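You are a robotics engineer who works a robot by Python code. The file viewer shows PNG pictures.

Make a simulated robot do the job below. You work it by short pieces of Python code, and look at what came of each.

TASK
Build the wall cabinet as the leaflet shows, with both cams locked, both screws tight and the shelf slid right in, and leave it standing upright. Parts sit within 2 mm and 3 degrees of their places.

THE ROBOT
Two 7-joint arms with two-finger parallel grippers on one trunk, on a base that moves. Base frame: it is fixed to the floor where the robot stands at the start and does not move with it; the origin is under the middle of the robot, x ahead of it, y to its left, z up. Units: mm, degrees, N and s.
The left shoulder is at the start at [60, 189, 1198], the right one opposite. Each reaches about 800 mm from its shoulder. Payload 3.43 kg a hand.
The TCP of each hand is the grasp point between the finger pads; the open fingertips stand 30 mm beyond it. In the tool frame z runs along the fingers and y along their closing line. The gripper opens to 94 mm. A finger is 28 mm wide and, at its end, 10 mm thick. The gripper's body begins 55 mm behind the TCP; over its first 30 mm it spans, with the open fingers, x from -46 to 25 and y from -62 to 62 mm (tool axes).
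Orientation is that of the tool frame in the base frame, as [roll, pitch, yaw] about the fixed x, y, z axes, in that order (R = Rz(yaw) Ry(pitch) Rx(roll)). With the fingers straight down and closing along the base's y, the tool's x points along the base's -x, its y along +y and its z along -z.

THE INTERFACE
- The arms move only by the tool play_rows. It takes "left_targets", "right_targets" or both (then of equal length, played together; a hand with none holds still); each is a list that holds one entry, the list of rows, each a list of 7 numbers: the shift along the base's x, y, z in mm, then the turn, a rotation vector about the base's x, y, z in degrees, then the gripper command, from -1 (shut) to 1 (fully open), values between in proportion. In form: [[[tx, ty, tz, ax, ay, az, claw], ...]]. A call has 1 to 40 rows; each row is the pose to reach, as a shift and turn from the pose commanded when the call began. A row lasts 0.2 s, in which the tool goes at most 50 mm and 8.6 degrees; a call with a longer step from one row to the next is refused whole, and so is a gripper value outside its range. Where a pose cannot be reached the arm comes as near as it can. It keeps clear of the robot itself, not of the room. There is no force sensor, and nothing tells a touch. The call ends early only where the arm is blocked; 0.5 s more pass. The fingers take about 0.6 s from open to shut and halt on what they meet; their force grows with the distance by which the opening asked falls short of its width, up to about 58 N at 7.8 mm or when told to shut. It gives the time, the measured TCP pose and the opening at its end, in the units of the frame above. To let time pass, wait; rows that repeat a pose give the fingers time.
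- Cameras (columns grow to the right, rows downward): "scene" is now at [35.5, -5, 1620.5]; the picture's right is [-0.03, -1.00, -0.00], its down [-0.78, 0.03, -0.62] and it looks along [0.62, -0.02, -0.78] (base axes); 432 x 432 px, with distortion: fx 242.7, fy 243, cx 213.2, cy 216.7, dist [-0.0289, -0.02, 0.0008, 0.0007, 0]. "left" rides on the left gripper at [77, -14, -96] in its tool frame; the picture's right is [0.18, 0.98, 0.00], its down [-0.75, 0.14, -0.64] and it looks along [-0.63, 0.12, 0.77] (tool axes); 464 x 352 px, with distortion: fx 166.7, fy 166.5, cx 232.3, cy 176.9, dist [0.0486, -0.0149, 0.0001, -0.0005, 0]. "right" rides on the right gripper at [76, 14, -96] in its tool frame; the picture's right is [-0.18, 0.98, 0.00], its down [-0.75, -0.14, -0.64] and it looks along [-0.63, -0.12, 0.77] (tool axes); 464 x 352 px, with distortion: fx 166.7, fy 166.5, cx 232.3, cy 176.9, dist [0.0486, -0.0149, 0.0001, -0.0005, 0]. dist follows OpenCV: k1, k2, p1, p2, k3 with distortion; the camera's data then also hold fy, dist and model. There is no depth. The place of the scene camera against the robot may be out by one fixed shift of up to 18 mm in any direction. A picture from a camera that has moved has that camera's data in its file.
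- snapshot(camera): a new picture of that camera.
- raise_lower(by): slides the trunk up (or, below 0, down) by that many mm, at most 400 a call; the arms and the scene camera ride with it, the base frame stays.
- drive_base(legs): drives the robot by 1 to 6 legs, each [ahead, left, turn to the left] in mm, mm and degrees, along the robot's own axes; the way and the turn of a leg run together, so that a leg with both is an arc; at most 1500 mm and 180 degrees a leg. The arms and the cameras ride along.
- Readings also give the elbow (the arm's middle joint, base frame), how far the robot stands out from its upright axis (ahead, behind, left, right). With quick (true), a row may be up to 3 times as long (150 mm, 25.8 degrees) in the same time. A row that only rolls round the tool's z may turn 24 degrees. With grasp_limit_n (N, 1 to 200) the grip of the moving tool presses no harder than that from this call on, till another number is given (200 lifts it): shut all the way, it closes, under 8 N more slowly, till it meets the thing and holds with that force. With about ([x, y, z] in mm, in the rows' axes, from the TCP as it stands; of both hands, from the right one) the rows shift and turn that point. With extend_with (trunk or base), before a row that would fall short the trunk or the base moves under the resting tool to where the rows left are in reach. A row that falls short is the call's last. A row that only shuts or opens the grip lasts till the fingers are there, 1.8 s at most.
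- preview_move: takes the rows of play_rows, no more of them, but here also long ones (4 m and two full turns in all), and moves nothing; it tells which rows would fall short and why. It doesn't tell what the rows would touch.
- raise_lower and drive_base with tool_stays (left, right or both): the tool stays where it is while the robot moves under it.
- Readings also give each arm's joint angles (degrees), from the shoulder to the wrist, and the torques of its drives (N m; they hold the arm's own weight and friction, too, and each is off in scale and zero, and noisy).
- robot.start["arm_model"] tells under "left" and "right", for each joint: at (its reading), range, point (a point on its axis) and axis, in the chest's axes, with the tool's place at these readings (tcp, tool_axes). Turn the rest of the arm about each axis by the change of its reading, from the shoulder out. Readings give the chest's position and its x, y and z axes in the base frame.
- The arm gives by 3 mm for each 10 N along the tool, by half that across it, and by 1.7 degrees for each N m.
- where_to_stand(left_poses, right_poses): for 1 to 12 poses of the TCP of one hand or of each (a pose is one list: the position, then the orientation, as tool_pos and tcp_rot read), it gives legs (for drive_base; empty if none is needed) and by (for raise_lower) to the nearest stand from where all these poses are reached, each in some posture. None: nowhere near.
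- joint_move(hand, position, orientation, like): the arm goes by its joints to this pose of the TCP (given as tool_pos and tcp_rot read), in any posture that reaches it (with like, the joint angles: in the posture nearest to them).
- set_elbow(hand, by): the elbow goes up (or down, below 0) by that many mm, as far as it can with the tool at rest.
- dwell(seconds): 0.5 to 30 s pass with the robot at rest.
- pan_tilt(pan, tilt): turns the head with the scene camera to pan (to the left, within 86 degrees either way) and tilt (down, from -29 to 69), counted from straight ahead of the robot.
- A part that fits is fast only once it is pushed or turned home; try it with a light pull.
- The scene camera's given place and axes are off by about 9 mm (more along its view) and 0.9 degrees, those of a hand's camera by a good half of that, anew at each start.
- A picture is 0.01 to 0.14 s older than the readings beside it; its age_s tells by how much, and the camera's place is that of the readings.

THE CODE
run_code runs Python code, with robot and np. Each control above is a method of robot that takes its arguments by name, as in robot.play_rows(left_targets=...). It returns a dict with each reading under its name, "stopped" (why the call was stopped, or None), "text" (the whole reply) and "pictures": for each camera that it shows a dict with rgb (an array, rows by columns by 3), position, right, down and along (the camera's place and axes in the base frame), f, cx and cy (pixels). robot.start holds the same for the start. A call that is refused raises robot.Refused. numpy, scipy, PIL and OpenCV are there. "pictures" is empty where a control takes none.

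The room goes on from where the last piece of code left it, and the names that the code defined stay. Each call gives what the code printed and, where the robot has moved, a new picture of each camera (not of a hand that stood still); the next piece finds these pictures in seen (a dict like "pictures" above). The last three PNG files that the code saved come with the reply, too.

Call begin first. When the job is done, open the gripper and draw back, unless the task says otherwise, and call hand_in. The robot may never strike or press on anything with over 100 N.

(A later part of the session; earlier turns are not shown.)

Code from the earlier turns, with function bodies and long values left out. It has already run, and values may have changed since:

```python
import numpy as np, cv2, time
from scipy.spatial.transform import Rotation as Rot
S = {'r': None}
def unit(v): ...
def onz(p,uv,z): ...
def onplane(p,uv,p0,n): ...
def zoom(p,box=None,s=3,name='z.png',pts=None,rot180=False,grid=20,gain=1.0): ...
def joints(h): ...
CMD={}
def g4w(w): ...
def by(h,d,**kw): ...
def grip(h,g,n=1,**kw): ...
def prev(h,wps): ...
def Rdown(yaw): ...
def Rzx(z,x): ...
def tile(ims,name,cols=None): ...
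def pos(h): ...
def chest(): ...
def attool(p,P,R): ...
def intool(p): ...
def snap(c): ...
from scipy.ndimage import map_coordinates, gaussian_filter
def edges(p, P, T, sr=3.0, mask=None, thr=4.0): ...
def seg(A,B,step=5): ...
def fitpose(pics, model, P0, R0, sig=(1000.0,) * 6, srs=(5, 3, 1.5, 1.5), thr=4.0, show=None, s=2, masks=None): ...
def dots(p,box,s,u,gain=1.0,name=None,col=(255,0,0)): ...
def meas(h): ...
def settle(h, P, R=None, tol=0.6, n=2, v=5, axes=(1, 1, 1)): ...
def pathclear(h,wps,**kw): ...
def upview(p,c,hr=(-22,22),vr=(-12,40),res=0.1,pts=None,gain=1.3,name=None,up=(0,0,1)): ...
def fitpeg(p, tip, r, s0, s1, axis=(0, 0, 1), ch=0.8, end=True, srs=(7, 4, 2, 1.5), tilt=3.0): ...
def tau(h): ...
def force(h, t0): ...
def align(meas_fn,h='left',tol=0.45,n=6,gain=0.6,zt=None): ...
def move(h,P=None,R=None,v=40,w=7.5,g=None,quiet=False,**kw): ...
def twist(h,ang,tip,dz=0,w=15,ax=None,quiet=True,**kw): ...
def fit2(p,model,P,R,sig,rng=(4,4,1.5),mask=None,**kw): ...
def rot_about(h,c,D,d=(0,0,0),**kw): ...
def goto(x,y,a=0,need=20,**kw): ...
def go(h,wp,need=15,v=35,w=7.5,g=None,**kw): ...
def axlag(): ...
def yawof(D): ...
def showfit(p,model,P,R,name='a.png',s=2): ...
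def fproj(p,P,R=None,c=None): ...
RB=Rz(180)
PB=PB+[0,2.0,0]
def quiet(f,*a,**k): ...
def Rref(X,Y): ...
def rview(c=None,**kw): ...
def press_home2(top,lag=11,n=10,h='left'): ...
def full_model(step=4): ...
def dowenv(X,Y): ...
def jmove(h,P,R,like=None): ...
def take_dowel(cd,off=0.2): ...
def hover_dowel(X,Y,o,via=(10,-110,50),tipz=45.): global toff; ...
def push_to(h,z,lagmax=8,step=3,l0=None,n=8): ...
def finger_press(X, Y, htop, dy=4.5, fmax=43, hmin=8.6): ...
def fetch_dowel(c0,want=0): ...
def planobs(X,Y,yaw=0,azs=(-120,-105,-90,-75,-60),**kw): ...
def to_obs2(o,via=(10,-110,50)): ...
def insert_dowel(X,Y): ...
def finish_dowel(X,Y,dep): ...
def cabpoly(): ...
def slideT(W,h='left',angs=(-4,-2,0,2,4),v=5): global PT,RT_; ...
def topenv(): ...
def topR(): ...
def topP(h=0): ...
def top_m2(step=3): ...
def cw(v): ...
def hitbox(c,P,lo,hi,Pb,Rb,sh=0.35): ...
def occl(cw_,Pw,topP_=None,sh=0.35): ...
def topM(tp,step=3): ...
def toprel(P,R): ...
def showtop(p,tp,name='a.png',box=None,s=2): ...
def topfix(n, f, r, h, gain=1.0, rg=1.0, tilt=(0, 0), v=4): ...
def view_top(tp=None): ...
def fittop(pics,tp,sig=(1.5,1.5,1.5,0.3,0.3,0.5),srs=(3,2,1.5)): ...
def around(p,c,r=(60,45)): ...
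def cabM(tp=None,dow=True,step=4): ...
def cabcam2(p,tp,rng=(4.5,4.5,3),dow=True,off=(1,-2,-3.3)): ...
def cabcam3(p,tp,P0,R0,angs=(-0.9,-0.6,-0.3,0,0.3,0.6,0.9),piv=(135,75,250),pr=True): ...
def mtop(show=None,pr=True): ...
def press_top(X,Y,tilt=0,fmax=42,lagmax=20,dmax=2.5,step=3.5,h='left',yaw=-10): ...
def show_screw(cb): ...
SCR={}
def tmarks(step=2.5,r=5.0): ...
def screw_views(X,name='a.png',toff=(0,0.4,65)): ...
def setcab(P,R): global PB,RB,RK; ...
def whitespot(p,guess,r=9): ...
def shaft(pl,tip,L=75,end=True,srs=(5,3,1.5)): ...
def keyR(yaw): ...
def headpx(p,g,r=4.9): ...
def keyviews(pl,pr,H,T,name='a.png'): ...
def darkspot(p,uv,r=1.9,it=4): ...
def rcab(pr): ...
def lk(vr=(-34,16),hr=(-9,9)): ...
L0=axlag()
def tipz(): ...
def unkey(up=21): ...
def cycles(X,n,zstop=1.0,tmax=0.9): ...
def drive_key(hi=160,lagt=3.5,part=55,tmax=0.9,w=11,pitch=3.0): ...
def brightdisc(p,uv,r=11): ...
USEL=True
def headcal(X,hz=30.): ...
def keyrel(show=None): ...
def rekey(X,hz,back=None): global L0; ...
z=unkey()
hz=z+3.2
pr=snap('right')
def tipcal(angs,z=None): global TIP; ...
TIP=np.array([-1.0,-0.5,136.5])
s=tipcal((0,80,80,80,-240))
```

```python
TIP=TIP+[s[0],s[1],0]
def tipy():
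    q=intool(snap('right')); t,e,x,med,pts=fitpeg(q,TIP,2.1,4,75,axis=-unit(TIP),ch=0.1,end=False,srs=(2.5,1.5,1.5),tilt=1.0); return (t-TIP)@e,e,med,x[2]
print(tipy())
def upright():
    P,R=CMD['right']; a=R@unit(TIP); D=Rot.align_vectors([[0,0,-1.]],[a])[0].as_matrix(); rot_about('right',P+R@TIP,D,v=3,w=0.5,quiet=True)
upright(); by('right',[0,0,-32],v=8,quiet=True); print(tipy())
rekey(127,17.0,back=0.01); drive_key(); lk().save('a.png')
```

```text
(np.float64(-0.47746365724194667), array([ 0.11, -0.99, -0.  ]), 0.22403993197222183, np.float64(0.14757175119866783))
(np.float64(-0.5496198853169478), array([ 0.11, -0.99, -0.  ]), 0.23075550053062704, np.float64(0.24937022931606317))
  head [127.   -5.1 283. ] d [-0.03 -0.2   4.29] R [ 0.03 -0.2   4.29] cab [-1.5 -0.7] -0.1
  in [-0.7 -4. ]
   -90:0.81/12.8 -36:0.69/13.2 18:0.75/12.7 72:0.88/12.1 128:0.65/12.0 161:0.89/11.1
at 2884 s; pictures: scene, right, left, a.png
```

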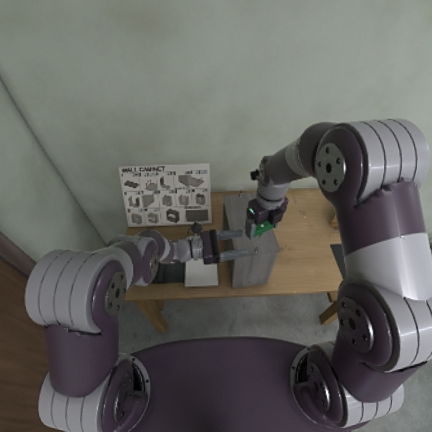

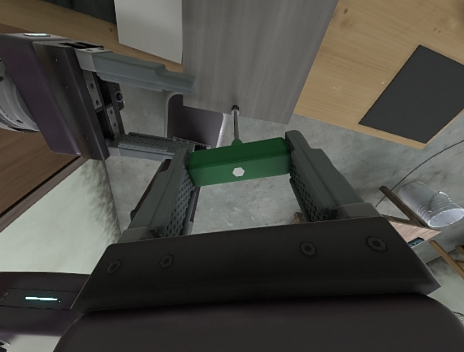

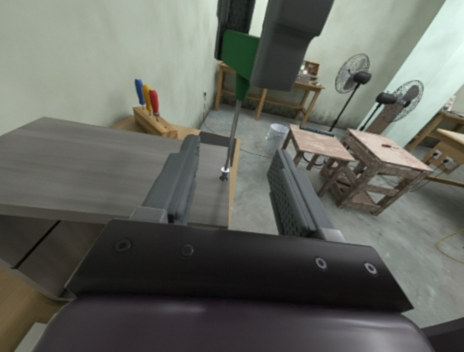

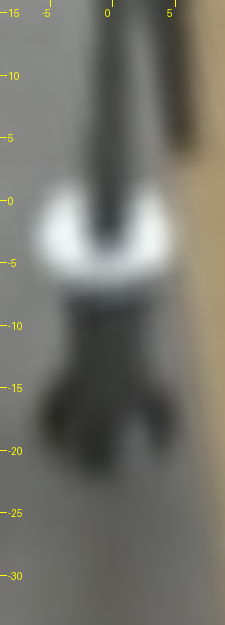

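```python
z=unkey(); hz=z+3.2; print(hz)
def hold_top(X=40):
    uY=RB@[0,1,0]; R=Rzx(uY,-RB@[1,0,0]); Pg=cw((X,-75+35,258))
    go('left',[(CMD['left'][0]-uY*70,None),(Pg-uY*130+[0,0,50],R),(Pg-uY*85,R)],g=g4w(50),need=12)
    pl=snap('left'); tp=(topP(0),topR()); P2,R2,i=fit2(pl,topM(tp),*tp,(2,2,2,0.2,0.2,0.3),(1.5,1.5,4.5)); dz=P2[2]-tp[0][2]; print('dz',dz,i['inl'],i['n']); showfit(pl,topM(tp),P2,R2,'b.png')
    assert abs(dz)<4
    settle('left',Pg-uY*85+[0,0,dz]); by('left',uY*85,v=10,quiet=True); print(settle('left',Pg+[0,0,dz],axes=(0,0,1))); t0=tau('left')
    grip('left',-1,grasp_limit_n=200); print(force('left',t0))
hold_top(); USEL=False
```

```text
14.805384312717887
(30.0, 'toppanel') margin 8 [ -0.  79.  44.  26. -85. -87. -59.] 
t=2890.3 left: pos [ 575.5   49.6 1095.9] err [-4.3  0.5  1.4] rerr [-0.  -0.  -0.5] w 50.5 q [  0.  80.  42.  28. -86. -88. -60.] 
dz -1.93819038269271 110 113
[ 0.82 -2.14 -1.08]
t=2895.4 left: pos [ 589.2  -35.7 1092.2] err [-3.1  1.3  1.4] rerr [ 0.1  0.  -0.4] w 20.0 q [-10.  87.  34.  24. -77. -81. -56.] 
[-5.73  1.19  4.13]
at 2895 s; pictures: scene, right, left, b.png
```

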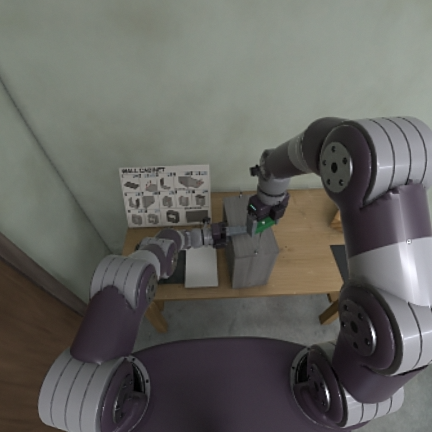

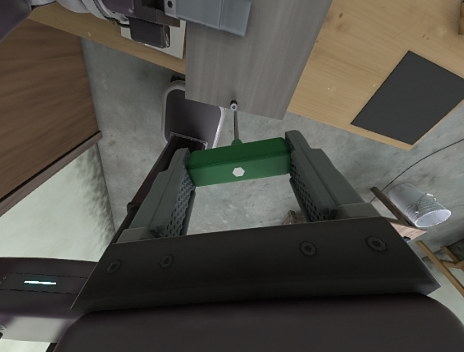

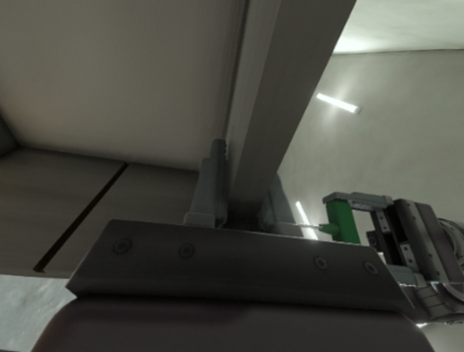

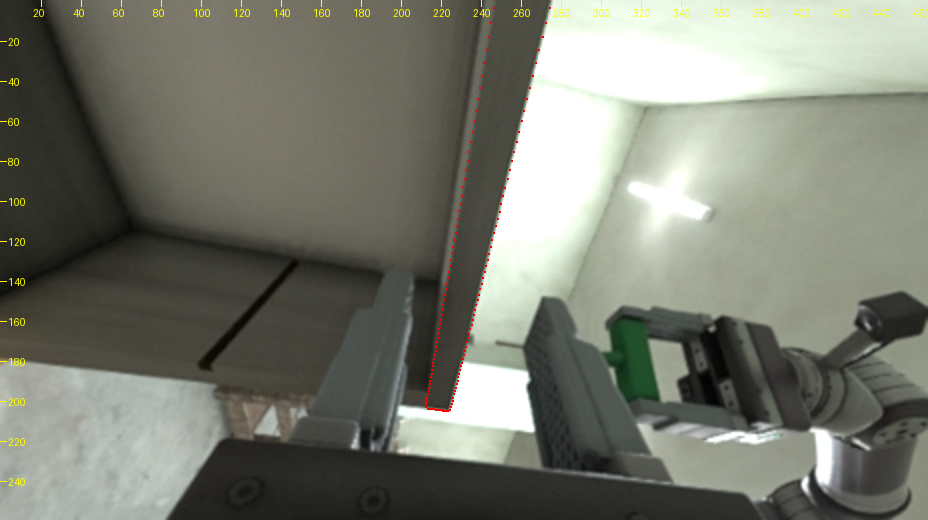

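```python
def rzoom(X):
    pr=snap('right'); P,R=S['cabR']; u=fproj(pr,(P+R@[X,-5,266])[None])[0]; return dots(pr,(u[0]-11,u[1]-9,u[0]+11,u[1]+21),11,np.zeros((0,2)),1.2)
def rekey(X,hz,back=None):
    global L0,TIP
    twist('right',-(joints('right')[6]+158 if back is None else back),TIP,0,w=22)
    dy,e,med,tl=tipy(); dy+=0.5
    if med<0.3 and abs(tl)<0.8 and 0.3<abs(dy)<2: TIP=TIP+e*dy; print('  TIP',TIP.round(2))
    quiet(headcal,X,hz); S['hv']=rzoom(X); d=quiet(align,keyrel,h='right',zt=3.5,tol=0.45,gain=0.55,n=10); print('  head',S['Hc'].round(1),'d',d.round(2),'tipy',round(dy,2),'cab',(S['cabR'][0]-PB)[:2].round(1),round(yawof(S['cabR'][1]@RB.T),1))
    assert np.linalg.norm(d[:2])<0.8 and abs(S['Hc'][0]-X)<2.5 and abs(S['Hc'][1]+5)<2.5
    L0=axlag(); by('right',[0,0,-d[2]-4.5],v=2,quiet=True); zs=[tipz()]
    for k in range(5):
        twist('right',16,TIP,max(0,0.6*(3.0-(axlag()-L0))),w=5); zs.append(tipz())
        if zs[-1]<hz-2.0 or tau('right')[6]>0.6: break
    print('  in',np.round(np.array(zs)-hz,1),tau('right')[6]); assert zs[-1]<hz-1.5
def cycles(X,n,zstop=1.0,tmax=1.6,first=None):
    ims=[]
    try:
        for k in range(n):
            if first is not None and k==0: hz=first
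            else:
                if tipz()<zstop: break
                hz=unkey()+3.2
            print('hz',round(hz,1)); rekey(X,hz); ims.append(S['hv']); done=drive_key(tmax=tmax)
            if done: break
    finally:
        ims.append(rzoom(X)); tile(ims[-6:],'a.png')
cycles(127,3,first=14.6)
```

```text
hz 14.6
  head [127.3  -5.  280.6] d [-0.16 -0.22  3.35] tipy -0.06 cab [-2.1 -0.5] -0.2
  in [-0.7 -1.8 -2. ] 0.71
   -70:0.92/11.4 -16:0.72/10.8 37:1.05/10.2 92:1.04/9.6 148:0.94/8.6 160:0.99/8.3
hz 11.3
  head [127.2  -5.1 277.3] d [0.01 0.17 3.35] tipy -0.12 cab [-0.2 -0.5] -0.5
  in [ 0.4 -3.3] 0.86
   -87:1.10/8.3 -33:0.82/7.2 21:1.09/6.3 75:1.08/7.1 130:1.12/5.9 161:1.03/6.7
hz 9.6
  head [126.7  -5.1 275.6] d [-0.4   0.03  4.03] tipy -0.11 cab [-1.1 -1.5] -0.5
  in [-1.  -3.7] 0.03
   -87:1.18/5.6 -33:1.16/5.1 20:1.25/4.8 75:0.90/3.9 131:1.32/3.6 160:1.29/3.8
at 2952 s; pictures: scene, right, a.png
```

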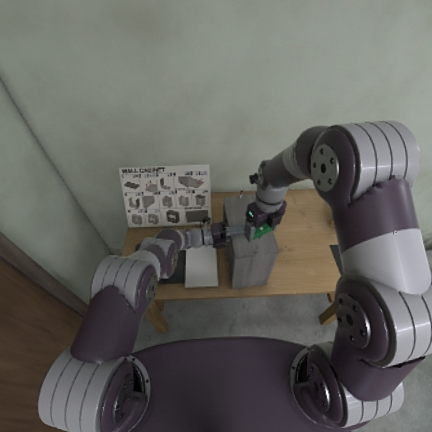

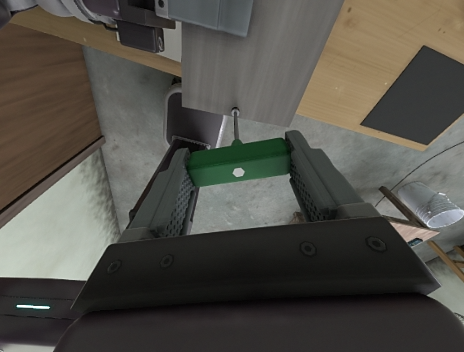

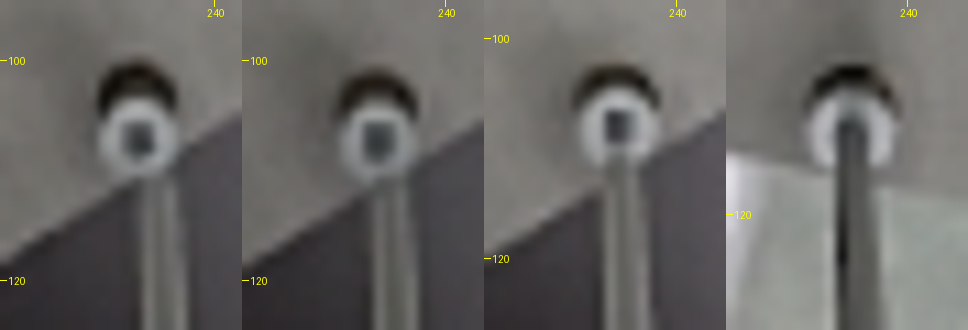

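```python
cycles(127,2,zstop=-1,tmax=1.8)
```

```text
hz 6.4
  head [127.2  -5.1 272.4] d [-0.25  0.12  3.83] tipy -0.17 cab [-2.  -0.6] -0.6
  in [ 0.4 -2.3] 0.01
   -88:1.25/2.9 -35:1.07/1.9 20:1.38/2.1 73:1.31/1.7 129:1.39/1.2 161:1.38/0.5
hz 3.6
  head [127.2  -5.  269.6] d [ 0.27 -0.01  3.99] tipy -0.17 cab [-1.9 -1.4] -0.8
  in [-1.1 -3.5] 0.05
   -88:1.41/-0.3 -34:1.43/0.0 20:1.24/-0.4 74:1.43/-1.3 130:1.16/-1.8 160:1.50/-1.9
at 2994 s; pictures: scene, right, a.png
```

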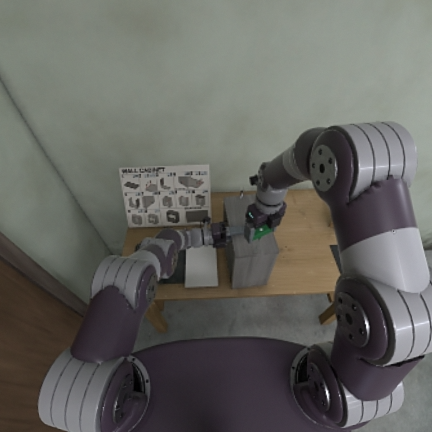

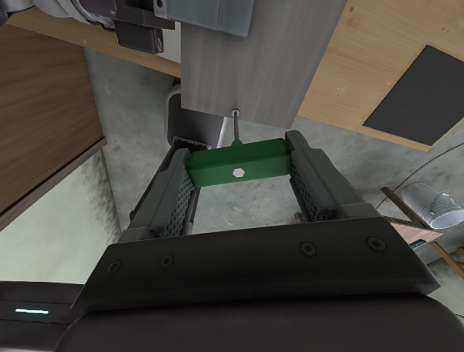

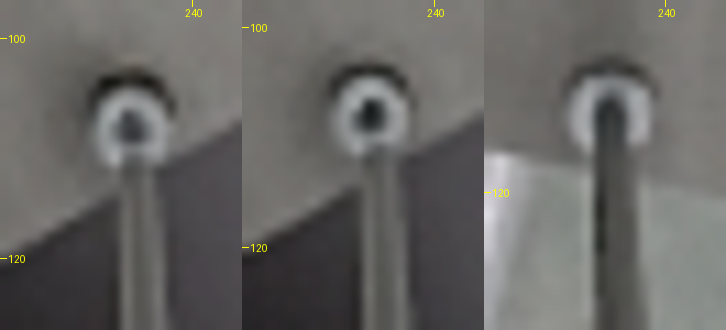

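```python
def rerr():
    P,R=meas('right'); return np.degrees(Rot.from_matrix(R.T@CMD['right'][1]).as_rotvec())[2]
def barang():
    # turn of the key's bar in the grip, from the hand camera
    q=intool(snap('right')); P,T=seg((10+TIP[0]*0.15,-28,25),(10+TIP[0]*0.15,28,25),2); uv,n,ok,b=edges(q,P,T,6); Q=onplane(q,uv[ok],np.array([0,0,25.]),np.array([0,0,1.])); return np.degrees(np.polyfit(Q[:,1],Q[:,0],1)[0]) if ok.sum()>8 else np.nan
def tighten(tmax=2.2,step=12,hi=162):
    while joints('right')[6]<hi-step/2:
        lag=axlag()-L0; twist('right',step,TIP,3*step/360+0.4*(4.0-lag),w=4); t7=float(tau('right')[6])
        pr=snap('right'); P,R,i=rcab(pr); print(f'j7 {joints("right")[6]:.0f} tau {t7:.2f} z {tipz():.1f} rerr {rerr():.1f} bar {barang():.1f} w {S["r"]["right_grip_width"]} cab {yawof(R@RB.T):.1f}')
        if t7>tmax: return True
    return False
hz=unkey()+3.2; rekey(127,hz); print(tighten(1.95)); rzoom(127).save('a.png')
```

```text
head [127.   -5.1 267.9] d [-0.   0.4  2.7] tipy -0.27 cab [-1.7 -1.5] -0.8
  in [ 0.5 -4.3] -0.01
j7 -131 tau 1.57 z -2.5 rerr 2.1 bar 0.9 w 74.8 cab -2.0
j7 -119 tau 1.54 z -2.1 rerr 2.2 bar 1.4 w 74.8 cab -1.7
j7 -107 tau 1.44 z -2.6 rerr 2.0 bar -0.1 w 74.8 cab -1.7
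j7 -95 tau 1.38 z -1.9 rerr 2.2 bar 0.0 w 74.8 cab -1.5
j7 -83 tau 1.52 z -3.1 rerr 1.8 bar 0.1 w 74.8 cab -2.0
j7 -71 tau 1.27 z -2.2 rerr 2.0 bar 0.3 w 74.8 cab -2.3
j7 -60 tau 1.38 z -2.3 rerr 1.8 bar 0.6 w 74.8 cab -2.1
j7 -47 tau 1.18 z -3.1 rerr 2.3 bar 0.7 w 74.8 cab -1.8
j7 -35 tau 1.37 z -2.9 rerr 1.7 bar 0.7 w 74.8 cab -1.4
j7 -24 tau 1.54 z -3.6 rerr 2.2 bar 1.1 w 74.8 cab -1.3
j7 -13 tau 1.60 z -3.0 rerr 1.7 bar 1.0 w 74.8 cab -1.8
j7 -1 tau 1.59 z -3.1 rerr 1.9 bar 1.1 w 74.8 cab -0.9
j7 11 tau 1.30 z -3.6 rerr 2.1 bar 1.0 w 74.8 cab -0.8
j7 23 tau 1.34 z -3.6 rerr 2.1 bar 1.1 w 74.8 cab -0.6
j7 34 tau 1.32 z -3.5 rerr 1.9 bar 1.4 w 74.8 cab -0.4
j7 46 tau 1.51 z -3.9 rerr 2.2 bar 1.5 w 74.9 cab -1.3
j7 58 tau 1.57 z -4.2 rerr 2.0 bar 1.6 w 74.9 cab -1.8
j7 70 tau 1.28 z -3.9 rerr 2.0 bar 1.6 w 74.9 cab -0.8
j7 82 tau 1.42 z -4.5 rerr 1.8 bar 1.5 w 74.9 cab -1.5
j7 95 tau 1.50 z -4.0 rerr 1.5 bar 1.7 w 74.9 cab -1.6
j7 107 tau 1.52 z -3.7 rerr 1.6 bar 2.1 w 74.9 cab -1.0
j7 119 tau 1.26 z -4.1 rerr 1.8 bar 2.4 w 75.0 cab -2.1
j7 130 tau 2.33 z -4.6 rerr 2.8 bar 2.6 w 74.9 cab -2.6
True
at 3029 s; pictures: scene, right, a.png
```

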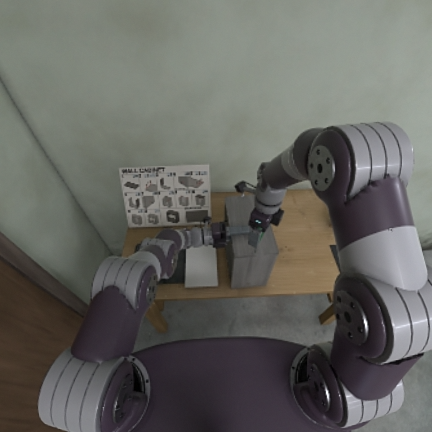

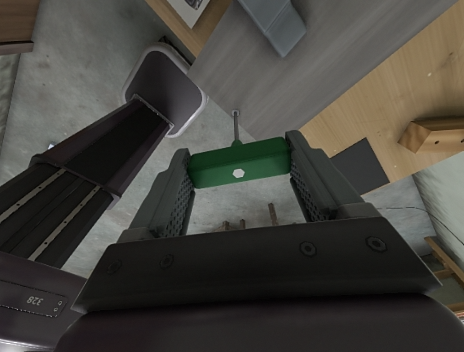

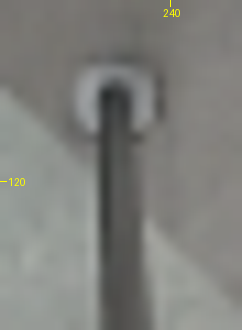

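```python
def relang():
    pr=snap('right'); P,R,i=fitpose([pr],tmarks(),*S.get('rcy',(S['rc'][0],RB)),(3,3,0.5,0.1,0.1,3),srs=(5,3,1.5,1.5)); S['rcy']=(P,R)
    return -yawof(pr['tR']@Rdown(0).T@R.T@RB),yawof(R@RB.T),i['inl']
S.pop('rcy',None); a0,c0,n0=relang(); b0=barang(); print(a0,c0,n0,b0,tau('right')[6])
for k in range(4):
    twist('right',3,TIP,0,w=1.5); t7=float(tau('right')[6]); a,c_,n=relang(); b=barang()
    print(f'tau {t7:.2f} hand vs cabinet {a-a0:.1f} cab {c_-c0:.1f} bar {b-b0:.1f} rerr {rerr():.1f} w {S["r"]["right_grip_width"]} n {n}')
    if t7>2.9: break
```

```text
121.74737019175187 -2.8483085798539296 113 2.6048700862164584 2.33
tau 2.62 hand vs cabinet 2.2 cab -0.1 bar -0.0 rerr 3.5 w 74.9 n 127
tau 2.79 hand vs cabinet 5.2 cab -0.1 bar 0.2 rerr 3.5 w 74.9 n 122
tau 2.35 hand vs cabinet 7.7 cab -0.5 bar 0.1 rerr 3.6 w 75.0 n 124
tau 3.09 hand vs cabinet 9.4 cab -0.8 bar 0.5 rerr 4.5 w 75.0 n 121
at 3032 s; pictures: scene, right
```

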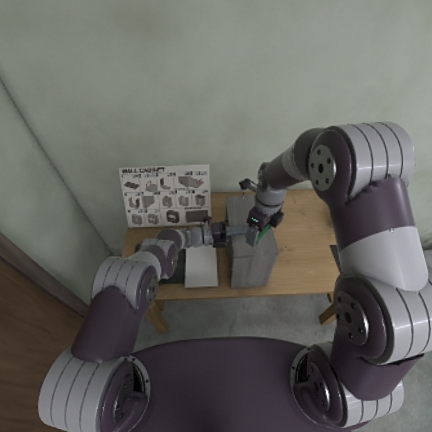

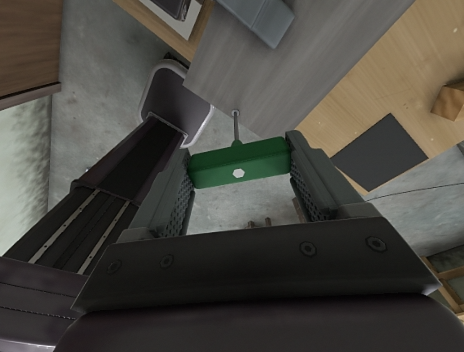

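```python
def unwind():
    for k in range(8):
        twist('right',-2,TIP,0,w=1); t7=float(tau('right')[6]); print(t7,end=' ')
        if t7<0.1: break
    by('right',[0,0,max(0,axlag()-L0)+4],v=3,quiet=True); by('right',[0,0,20],v=8,quiet=True)
unwind(); v1=rzoom(127)
SCR[127]=2
by('right',[0,0,45],v=15,quiet=True); twist('right',-joints('right')[6]+5,TIP,0,w=22)
grip('left',g4w(50),3); uY=RB@[0,1,0]; by('left',-uY*95,v=12,quiet=True)
pr=snap('right'); P,R,i=fit2(pr,tmarks(),np.r_[PB[:2],834],RB,(3,3,1,0.1,0.1,1.5),(6,6,0.75)); print(P-PB,yawof(R@RB.T),i['inl'],i['n'])
setcab(P,R); u=fproj(pr,(P+R@[127,-5,266])[None])[0]; tile([v1,dots(pr,(u[0]-11,u[1]-9,u[0]+11,u[1]+21),11,np.zeros((0,2)),1.2)],'a.png')
```

```text
1.48 0.93 0.11 0.09 t=3042.5 left: pos [ 588.2  -36.  1091. ] err [-4.1  1.   0.2] rerr [0.2 0.1 0. ] w 50.3 q [-11.  87.  35.  24. -76. -81. -56.] 
[-4.61  0.41 -0.15] -0.3129354255218388 98 159
PB [626.74 -71.21 836.5 ] -174.94118267047654
at 3045 s; pictures: scene, right, left, a.png
```

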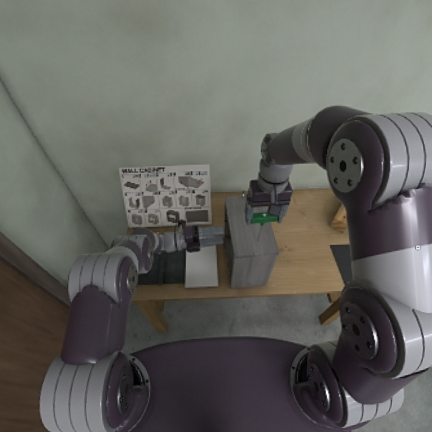

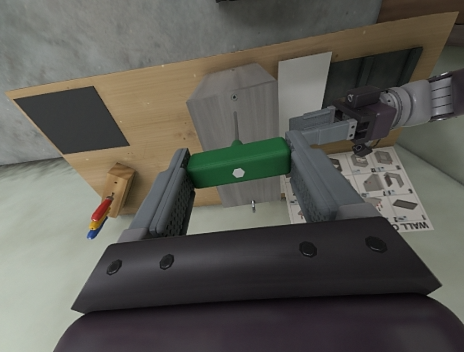

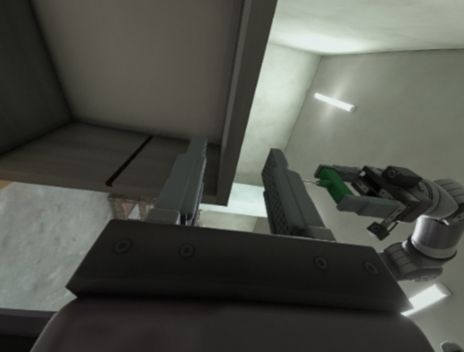

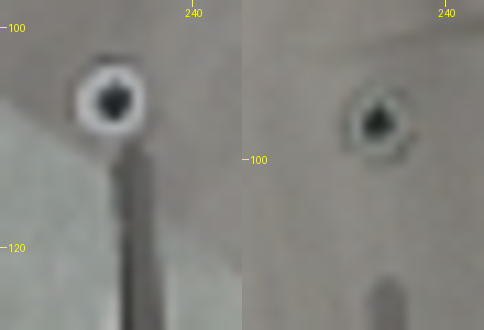

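```python
hs=cw((127,-5,266)); uY=RB@[0,1,0]; RLu=Rzx(uY,[0,0,1]); RLb=Rzx(uY,-RB@[1,0,0])
go('left',[(hs-uY*150+[40,0,40],RLb),(hs-uY*140+[10,0,85],Rzx(uY,[1,0,1])),(hs-uY*100+[0,0,85],RLu)],g=g4w(60))
move('right',hs+[-20,0,31+136.5+40],v=10,quiet=True)
goto(280,90); print(pos('left'),pos('right'),chest()[0])
hs=cw((-127,-5,266))
go('right',[(hs+[0,0,31+136.5+42],None)],v=15)
go('left',[(hs-uY*100+[0,0,85],RLu),(hs-uY*75+[0,0,62],RLu)],v=15)
pr=snap('right'); P,R,i=fit2(pr,tmarks(),np.r_[PB[:2],834],RB,(3,3,1,0.1,0.1,1.5),(7.5,7.5,0.75)); print(P-PB,yawof(R@RB.T),i['inl'],i['n']); showfit(pr,tmarks(),P,R,'b.png')
s=tipcal((0,80,80,-240,-80))
```

```text
(32.8, 'toppanel') margin 11 [  -5.   35.   84.   37.  -81.  -86. -157.] 
t=3048.2 left: pos [ 486.6   21.7 1190.5] err [-4.3 -0.5  3. ] rerr [ 0.   0.1 -0.2] w 60.2 q [  -4.   34.   84.   39.  -81.  -86. -157.] 
base [283.9  86.5  -0.5] None [] L [ 709.   43. 1193.] R [ 697.  -54. 1310.]
[ 709.32   42.64 1192.5 ] [ 697.42  -54.29 1309.9 ] [ 279.57   88.47 1400.4 ]
(30.4, 'scr-127') margin 1 [-7. 21. 18. 88.  1. 54.  5.] 
t=3052.5 right: pos [ 757.5  -55.6 1309.7] err [ 4.7 -0.6 -2.3] rerr [-0.   0.2  0. ] w 75.3 q [-6. 19. 21. 86.  1. 55.  4.] 
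(35.9, 'leaflet') margin 14 [  -8.   48.   74.   31.  -78.  -84. -154.] 
t=3054.2 left: pos [ 749.1   18.5 1162.1] err [ 2.9 -1.2 -2.4] rerr [ 0.   0.1 -0.2] w 60.2 q [  -8.   50.   73.   30.  -78.  -84. -153.] 
[ 1.55 -3.93 -0.63] -2.3956467586526546 117 122
tip change [-1.61 -0.1   0.24] res [-0.51  1.11 -2.04 -0.21  1.64] tilts [-0.0, 0.4, -0.0, -0.3, 0.0]
at 3061 s; pictures: scene, right, left, b.png, a.png
```

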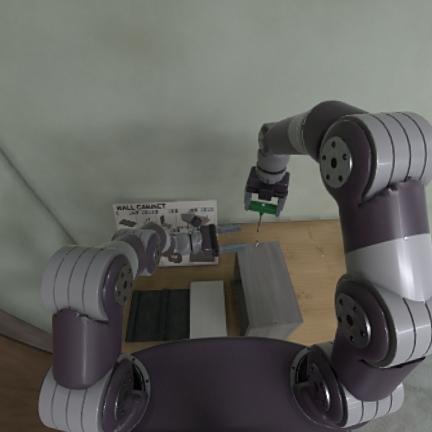

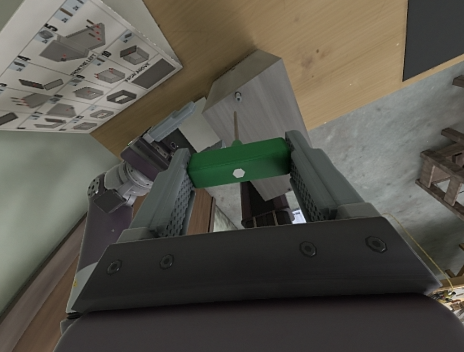

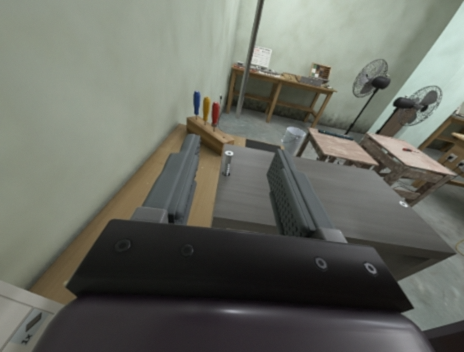

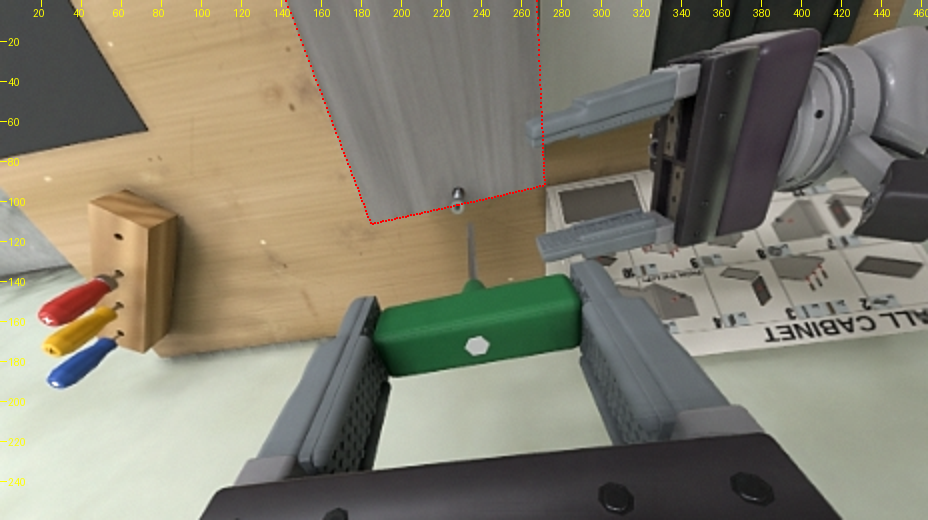

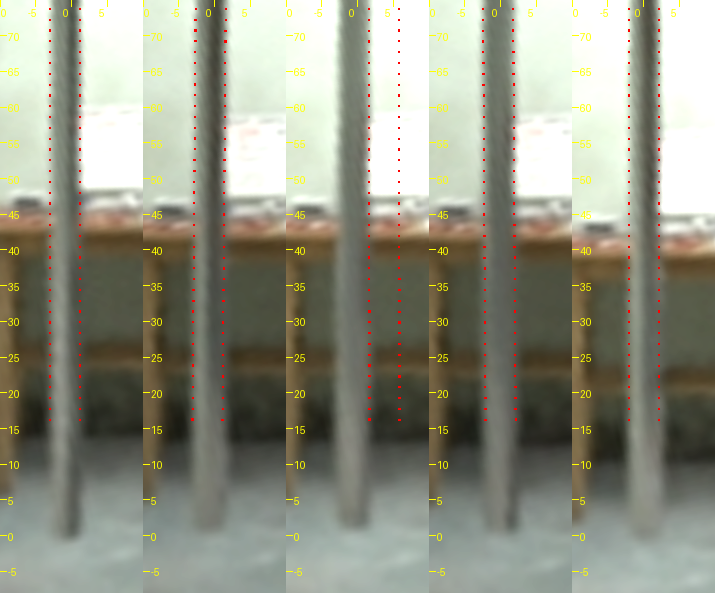

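```python
setcab(P,R); S['zc']=834.0; USEL=True; S.pop('rcy',None)
hs=cw((-127,-5,266)); Pm_,Rm_=meas('right'); T=Pm_+Rm_@TIP; print(T,hs,joints('right'))
by('right',np.r_[(hs-T)[:2],834+266+31+21-T[2]],v=8,quiet=True); upright()
pl=snap('left'); pr=snap('right'); S['rc']=(np.r_[PB[:2],834],RB); P,R,i=rcab(pr); g=P+R@[-127,-5,297]
u=fproj(pr,g[None])[0]; ud=darkspot(pr,u,1.6); ul=brightdisc(pl,fproj(pl,g[None])[0]); print(P-PB,i['inl'],i['n'],ud-u,onz(pr,[ud],g[2])[0]-g)
tile([dots(pr,(u[0]-11,u[1]-11,u[0]+11,u[1]+15),16,np.array([u,ud]),1.2),dots(pl,(ul[0]-13,ul[1]-13,ul[0]+13,ul[1]+13),16,np.array([ul,darkspot(pl,ul,2.0)]),1.0)],'a.png')
```

```text
PB [628.29 -75.14 836.5 ] -177.3368274350613
[ 756.48  -57.04 1176.67] [ 754.92  -64.24 1102.5 ] [  -6.9   17.9   21.8   86.7   -0.9   53.1 -154.3]
[0.45 1.06 0.03] 181 193 [ 0.24 -1.1 ] [ 1.13 -0.99  0.  ]
at 3063 s; pictures: scene, right, a.png
```

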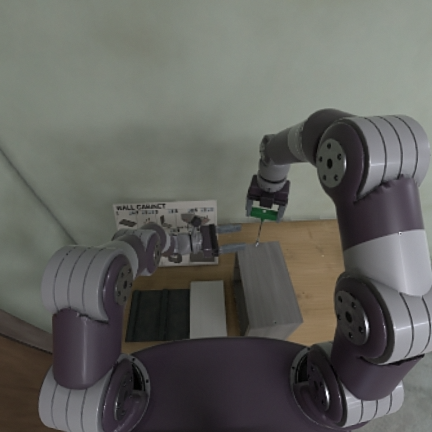

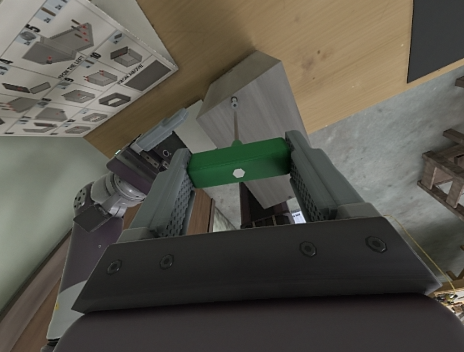

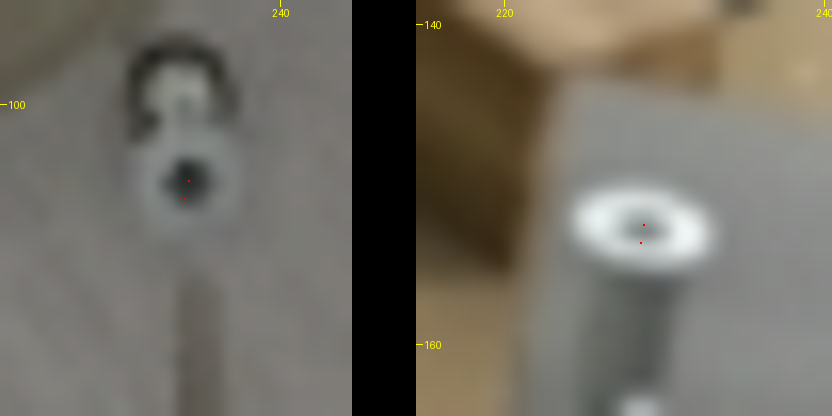

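```python
rekey(-127,31.0,back=3); drive_key(); v=lk(); cycles(-127,2); tile([v,lk()],'b.png')
```

```text
head [-128.2   -4.   297. ] d [-0.09 -0.14  2.88] tipy 0.12 cab [0.5 0.5] -0.1
  in [-1.9 -4.3] 0.22
   -87:0.25/27.4 -34:0.27/26.4 20:0.29/25.3 75:0.25/24.7 130:0.30/24.4 161:0.41/24.2
hz 27.0
  head [-126.1   -5.5  293. ] d [0.18 0.19 3.32] tipy 0.03 cab [1.2 0.2] -0.1
  in [-0.1 -1.5 -2.1] 0.39
   -70:0.33/24.3 -16:0.35/23.4 38:0.36/23.3 93:0.49/22.5 148:0.48/22.0 160:0.50/21.5
hz 25.1
  head [-126.1   -5.5  291.1] d [-0.14 -0.27  3.93] tipy 0.08 cab [ 0.7 -0.4] 0.0
  in [-1.  -4.3] 0.34
   -86:0.55/20.3 -32:0.55/20.8 21:0.58/19.5 76:0.56/19.2 132:0.55/19.5 160:0.63/19.0
at 3122 s; pictures: scene, right, left, a.png, b.png
```

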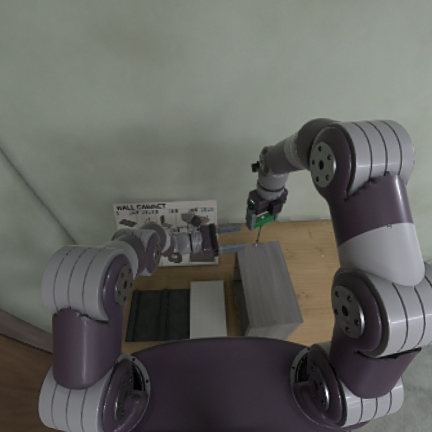

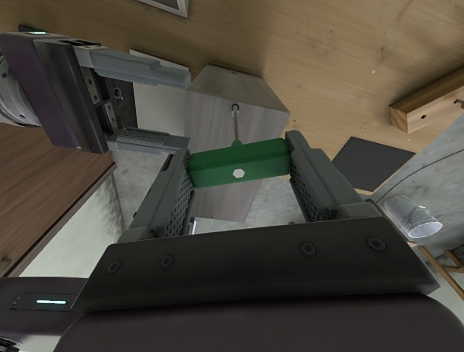

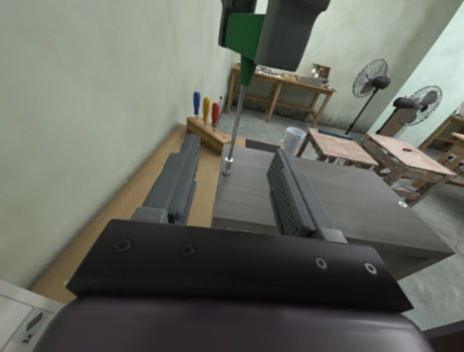

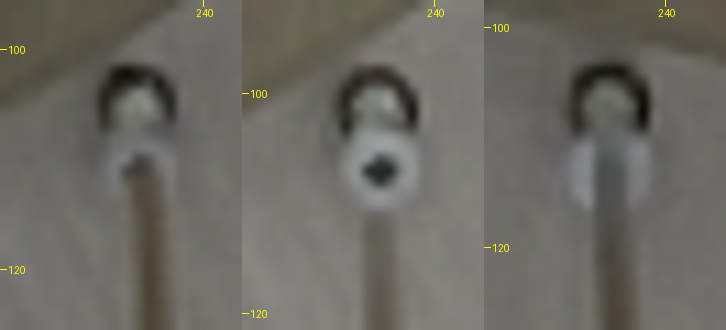

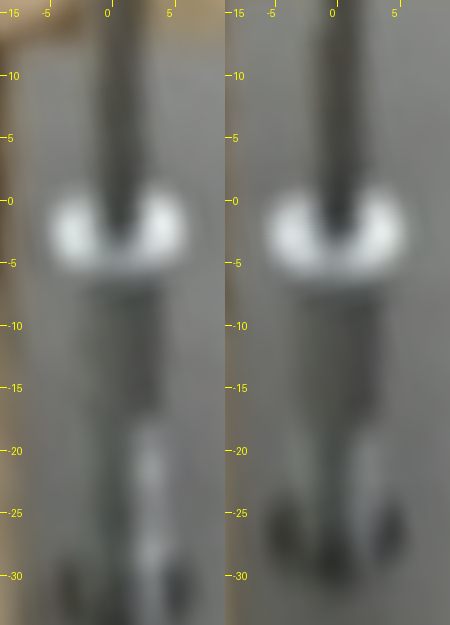

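```python
_headcal=headcal
def headcal(X,hz):
    S['rc']=(np.r_[PB[:2],S['zc']],RB); pr=snap('right'); P,R,i=rcab(pr); d=P+R@[X,-5,266+hz+21]-(pr['tp']+pr['tR']@TIP)
    if np.linalg.norm(d)>2: by('right',d,v=5,quiet=True)
    _headcal(X,hz)
cycles(-127,2)
hz=unkey()+3.2; print(hz)
uY=RB@[0,1,0]; R=Rzx(uY,-RB@[1,0,0]); Pg=cw((20,-75+35,258))
wl=[(CMD['left'][0]-uY*70,None),(Pg-uY*130+[0,0,50],R),(Pg-uY*85,R),(Pg,R)]; print(pathclear('left',wl,w=50,skip=('toppanel',)),prev('left',wl))
```

```text
hz 22.1
  TIP [ -2.03  -0.13 136.5 ]
  head [-125.9   -5.7  288.1] d [-0.28  0.08  2.52] tipy -0.67 cab [1.1 1.5] -0.2
  in [ 0.5 -2.2] 0.07
   -85:0.59/19.5 -31:0.55/18.9 22:0.62/18.4 77:0.55/17.5 132:0.67/18.5 161:0.60/17.4
hz 20.3
  head [-126.4   -5.3  286.3] d [-0.12 -0.1   4.2 ] tipy 0.24 cab [-0.1 -0.1] -0.1
  in [-1.5 -3.9] 0.59
   -85:0.70/16.1 -31:0.70/15.2 22:0.69/14.9 77:0.77/15.0 133:0.74/14.7 161:0.80/13.9
16.402708716979486
((36.4, 'leaflet'), 'ikerr', 0.0, 'margin', 15, array([-23.,  55.,  73.,  50., -64., -89., -89.])) every row is in reach
at 3167 s; pictures: scene, right, a.png
```

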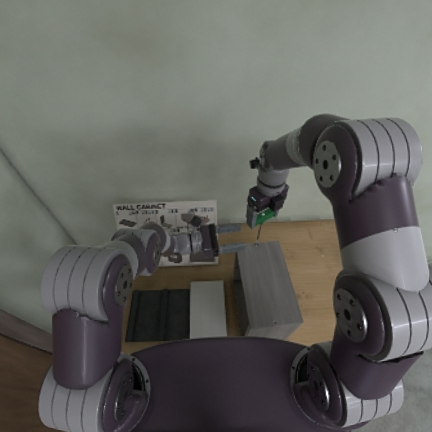

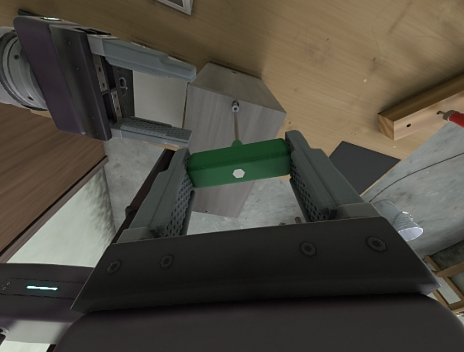

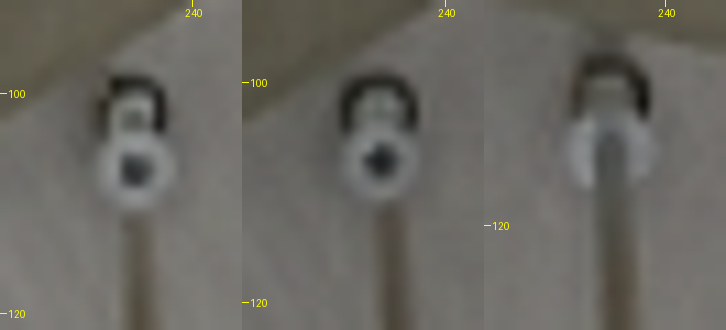

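```python
TIP[1]=-0.4
hold_top(20); USEL=False
cycles(-127,3,first=16.8)
```

```text
(29.8, 'toppanel') margin 15 [ -5.  53.  77.  53. -82. -90. -93.] 
t=3170.6 left: pos [ 603.9   48.7 1093.6] err [ 1.4 -0.  -0.9] rerr [-0.3 -0.  -0.2] w 50.2 q [ -5.  54.  76.  52. -82. -90. -92.] 
dz -1.5011175513686794 127 131
[ 0.73  0.74 -0.3 ]
t=3175.0 left: pos [ 607.   -33.7 1091. ] err [ 2.8  2.2 -3.3] rerr [-0.2 -0.  -0.1] w 20.1 q [-22.  56.  72.  50. -64. -90. -89.] 
[-0.88  2.49 11.74]
hz 16.8
  TIP [ -1.99  -0.73 136.5 ]
  head [-125.9   -5.6  282.8] d [0.02 0.1  4.17] tipy 0.34 cab [0.5 1.7] -0.2
  in [ 1.8 -2.7] 0.11
   -86:0.74/13.7 -32:0.78/13.1 22:0.81/13.3 76:0.89/13.5 131:0.94/11.9 161:0.87/11.4
hz 15.1
  head [-126.2   -5.5  281.1] d [ 0.03 -0.27  4.07] tipy 0.1 cab [0.7 1.3] -0.3
  in [-1.  -4.4] -0.03
   -87:0.90/10.1 -33:0.94/10.1 20:0.93/10.1 74:0.94/9.3 130:1.03/9.6 161:1.01/9.3
hz 12.2
  head [-126.    -5.6  278.2] d [0.07 0.22 2.97] tipy -0.0 cab [-0.1  1.5] -0.6
  in [-0.7 -0.7 -1.1 -1.  -1.   0.4] 0.11
Traceback (most recent call last):
  File "code427", line 3, in <module>
    cycles(-127,3,first=16.8)
    ~~~~~~^^^^^^^^^^^^^^^^^^^
  File "code418", line 23, in cycles
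    print('hz',round(hz,1)); rekey(X,hz); ims.append(S['hv']); done=drive_key(tmax=tmax)
                             ~~~~~^^^^^^
  File "code418", line 14, in rekey
    print('  in',np.round(np.array(zs)-hz,1),tau('right')[6]); assert zs[-1]<hz-1.5
                                                                      ^^^^^^^^^^^^^
AssertionError
at 3232 s; pictures: scene, right, left, b.png, a.png
```

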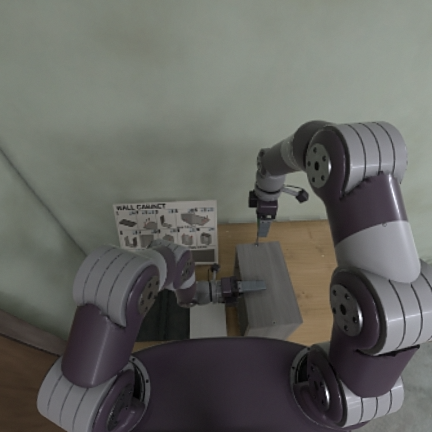

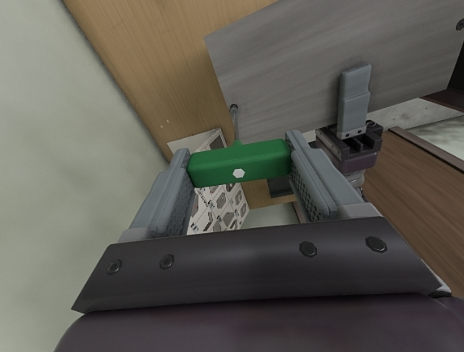

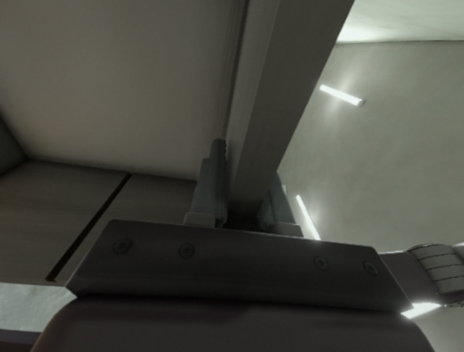

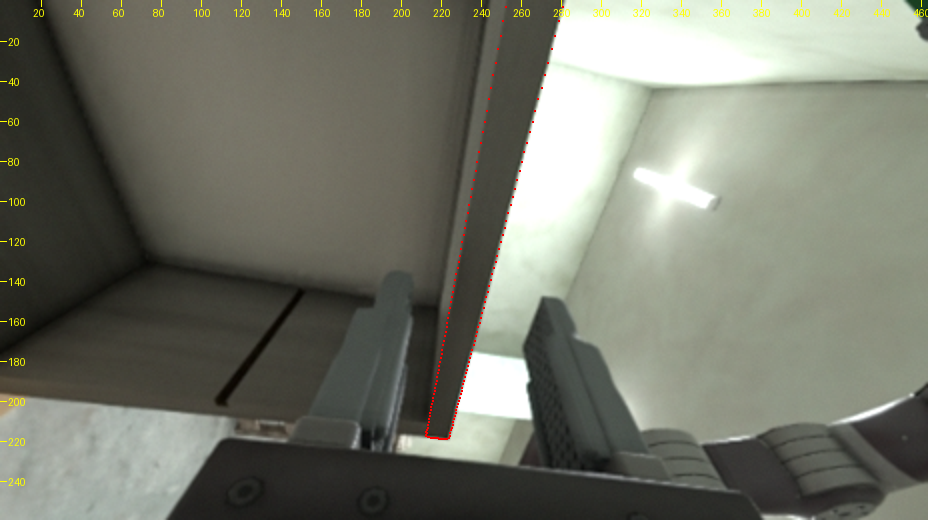

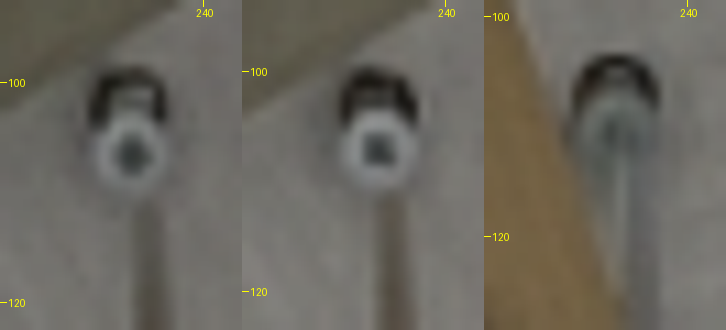

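```python
def rekey2(X,hz):
    for k in range(3):
        try: return rekey(X,hz)
        except AssertionError:
            print('  retry'); by('right',[0,0,max(0,axlag()-L0)+20],v=6,quiet=True) if tipz()<hz+10 else None
    raise RuntimeError('no seat')
def cycles(X,n,zstop=1.0,tmax=1.6,first=None):
    ims=[]
    try:
        for k in range(n):
            if first is not None and k==0: hz=first
            else:
                if tipz()<zstop: break
                hz=unkey()+3.2
            print('hz',round(hz,1)); rekey2(X,hz); ims.append(S['hv']); done=drive_key(tmax=tmax)
            if done: break
    finally:
        ims.append(rzoom(X)); tile(ims[-6:],'a.png')
by('right',[0,0,24],v=6,quiet=True)
cycles(-127,3,first=11.8,tmax=1.8)
```

```text
hz 11.8
  head [-126.    -5.4  277.8] d [0.04 0.38 4.34] tipy -0.15 cab [-0.3  1.1] -0.5
  in [ 0.3 -2.4] -0.02
   -88:0.98/8.9 -33:0.94/8.6 20:1.09/7.6 74:1.07/8.7 130:1.05/7.3 161:1.09/7.1
hz 10.0
  head [-126.4   -5.4  276. ] d [-0.37  0.14  3.23] tipy -0.04 cab [0.6 1. ] -0.9
  in [-0.8 -0.3 -0.   0.1 -0.9 -1. ] 0.09
  retry
  head [-126.2   -5.6  276. ] d [ 0.37 -0.08  3.82] tipy -0.13 cab [-0.7  1.3] -0.9
  in [-0.6 -3.3] 0.05
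   -88:0.84/5.4 -33:1.10/6.6 20:1.14/5.9 75:1.19/5.1 130:1.18/4.8 161:1.27/4.4
hz 7.4
  head [-126.2   -5.5  273.4] d [0.34 0.07 4.13] tipy -0.22 cab [-0.3  1.2] -1.1
  in [-0.4 -3.6] 0.0
   -87:1.15/3.8 -32:1.27/3.2 21:1.14/3.0 75:1.00/2.2 131:1.04/1.8 161:1.32/1.7
at 3303 s; pictures: scene, right, a.png
```

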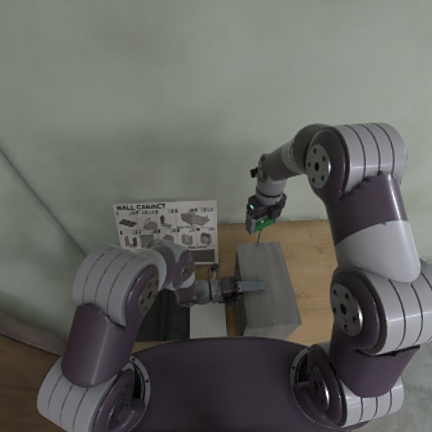

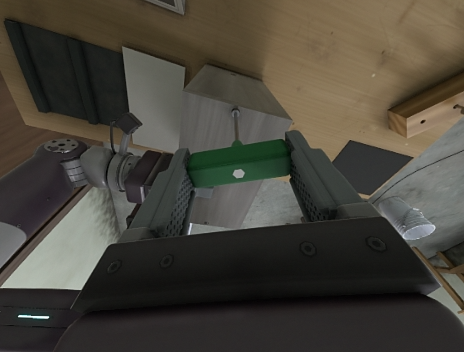

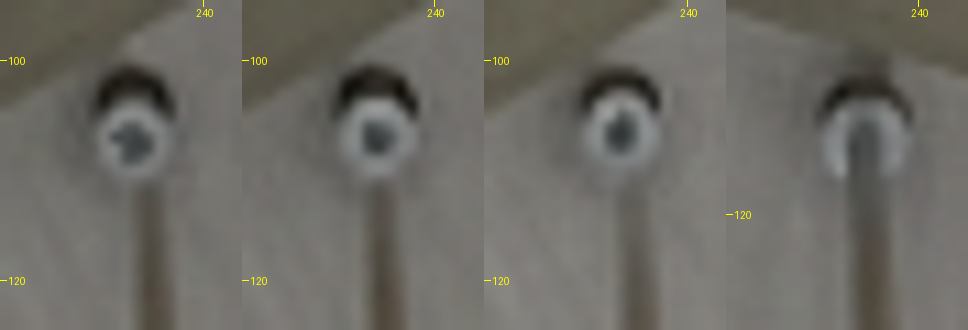

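```python
cycles(-127,1,zstop=-1,tmax=1.8)
def tighten(tmax=2.2,step=12,hi=162):
    out=[]; done=False
    while joints('right')[6]<hi-step/2 and not done:
        lag=axlag()-L0; twist('right',step,TIP,3*step/360+0.4*(4.0-lag),w=4); t7=float(tau('right')[6])
        out.append(f'{joints("right")[6]:.0f}:{t7:.2f}/{tipz():.1f}'); done=t7>tmax
    print(*out); return done
hz=unkey()+3.2; print(hz); rekey2(-127,hz); done=tighten(1.9); print(done); rzoom(-127).save('b.png')
```

```text
hz 4.9
  head [-126.    -5.4  270.9] d [ 0.21 -0.09  4.09] tipy -0.06 cab [-0.1  1.2] -1.3
  in [-1.1 -0.1  0.1  0.1  0.1 -0.2] 0.11
  retry
  head [-126.3   -5.4  270.9] d [-0.04 -0.26  3.97] tipy -0.03 cab [-0.9  0.5] -1.4
  in [-0.3 -3.1] 0.06
   -87:1.30/1.8 -34:1.16/1.3 20:1.26/0.9 74:1.47/0.4 130:1.39/-0.7 160:1.49/-1.3
1.9484720898394245
  head [-126.2   -5.6  267.9] d [0.06 0.31 3.43] tipy -0.12 cab [-0.8  1.2] -1.7
  in [ 0.2  0.1 -0.3 -0.2  0.1  0.2] 0.12
  retry
  head [-126.1   -5.6  267.9] d [ 0.18 -0.41  4.29] tipy -0.08 cab [-1.1  0.7] -1.6
  in [-0.6 -2.8] 0.09
-131:1.38/-2.2 -118:1.47/-1.8 -106:1.45/-1.7 -94:1.48/-1.9 -83:1.48/-2.0 -71:1.31/-2.3 -58:1.49/-1.2 -47:1.50/-1.9 -36:1.52/-2.0 -24:1.28/-2.2 -12:1.53/-2.2 -1:1.55/-1.9 10:1.51/-2.0 23:1.49/-2.6 35:1.53/-2.2 46:1.51/-2.1 59:1.51/-2.6 70:1.50/-2.8 82:1.54/-3.0 94:1.55/-2.7 106:1.56/-2.7 118:1.58/-2.9 131:1.27/-3.1 143:1.48/-3.0 155:1.61/-2.8 168:1.56/-3.2
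False
at 3392 s; pictures: scene, right, a.png, b.png
```

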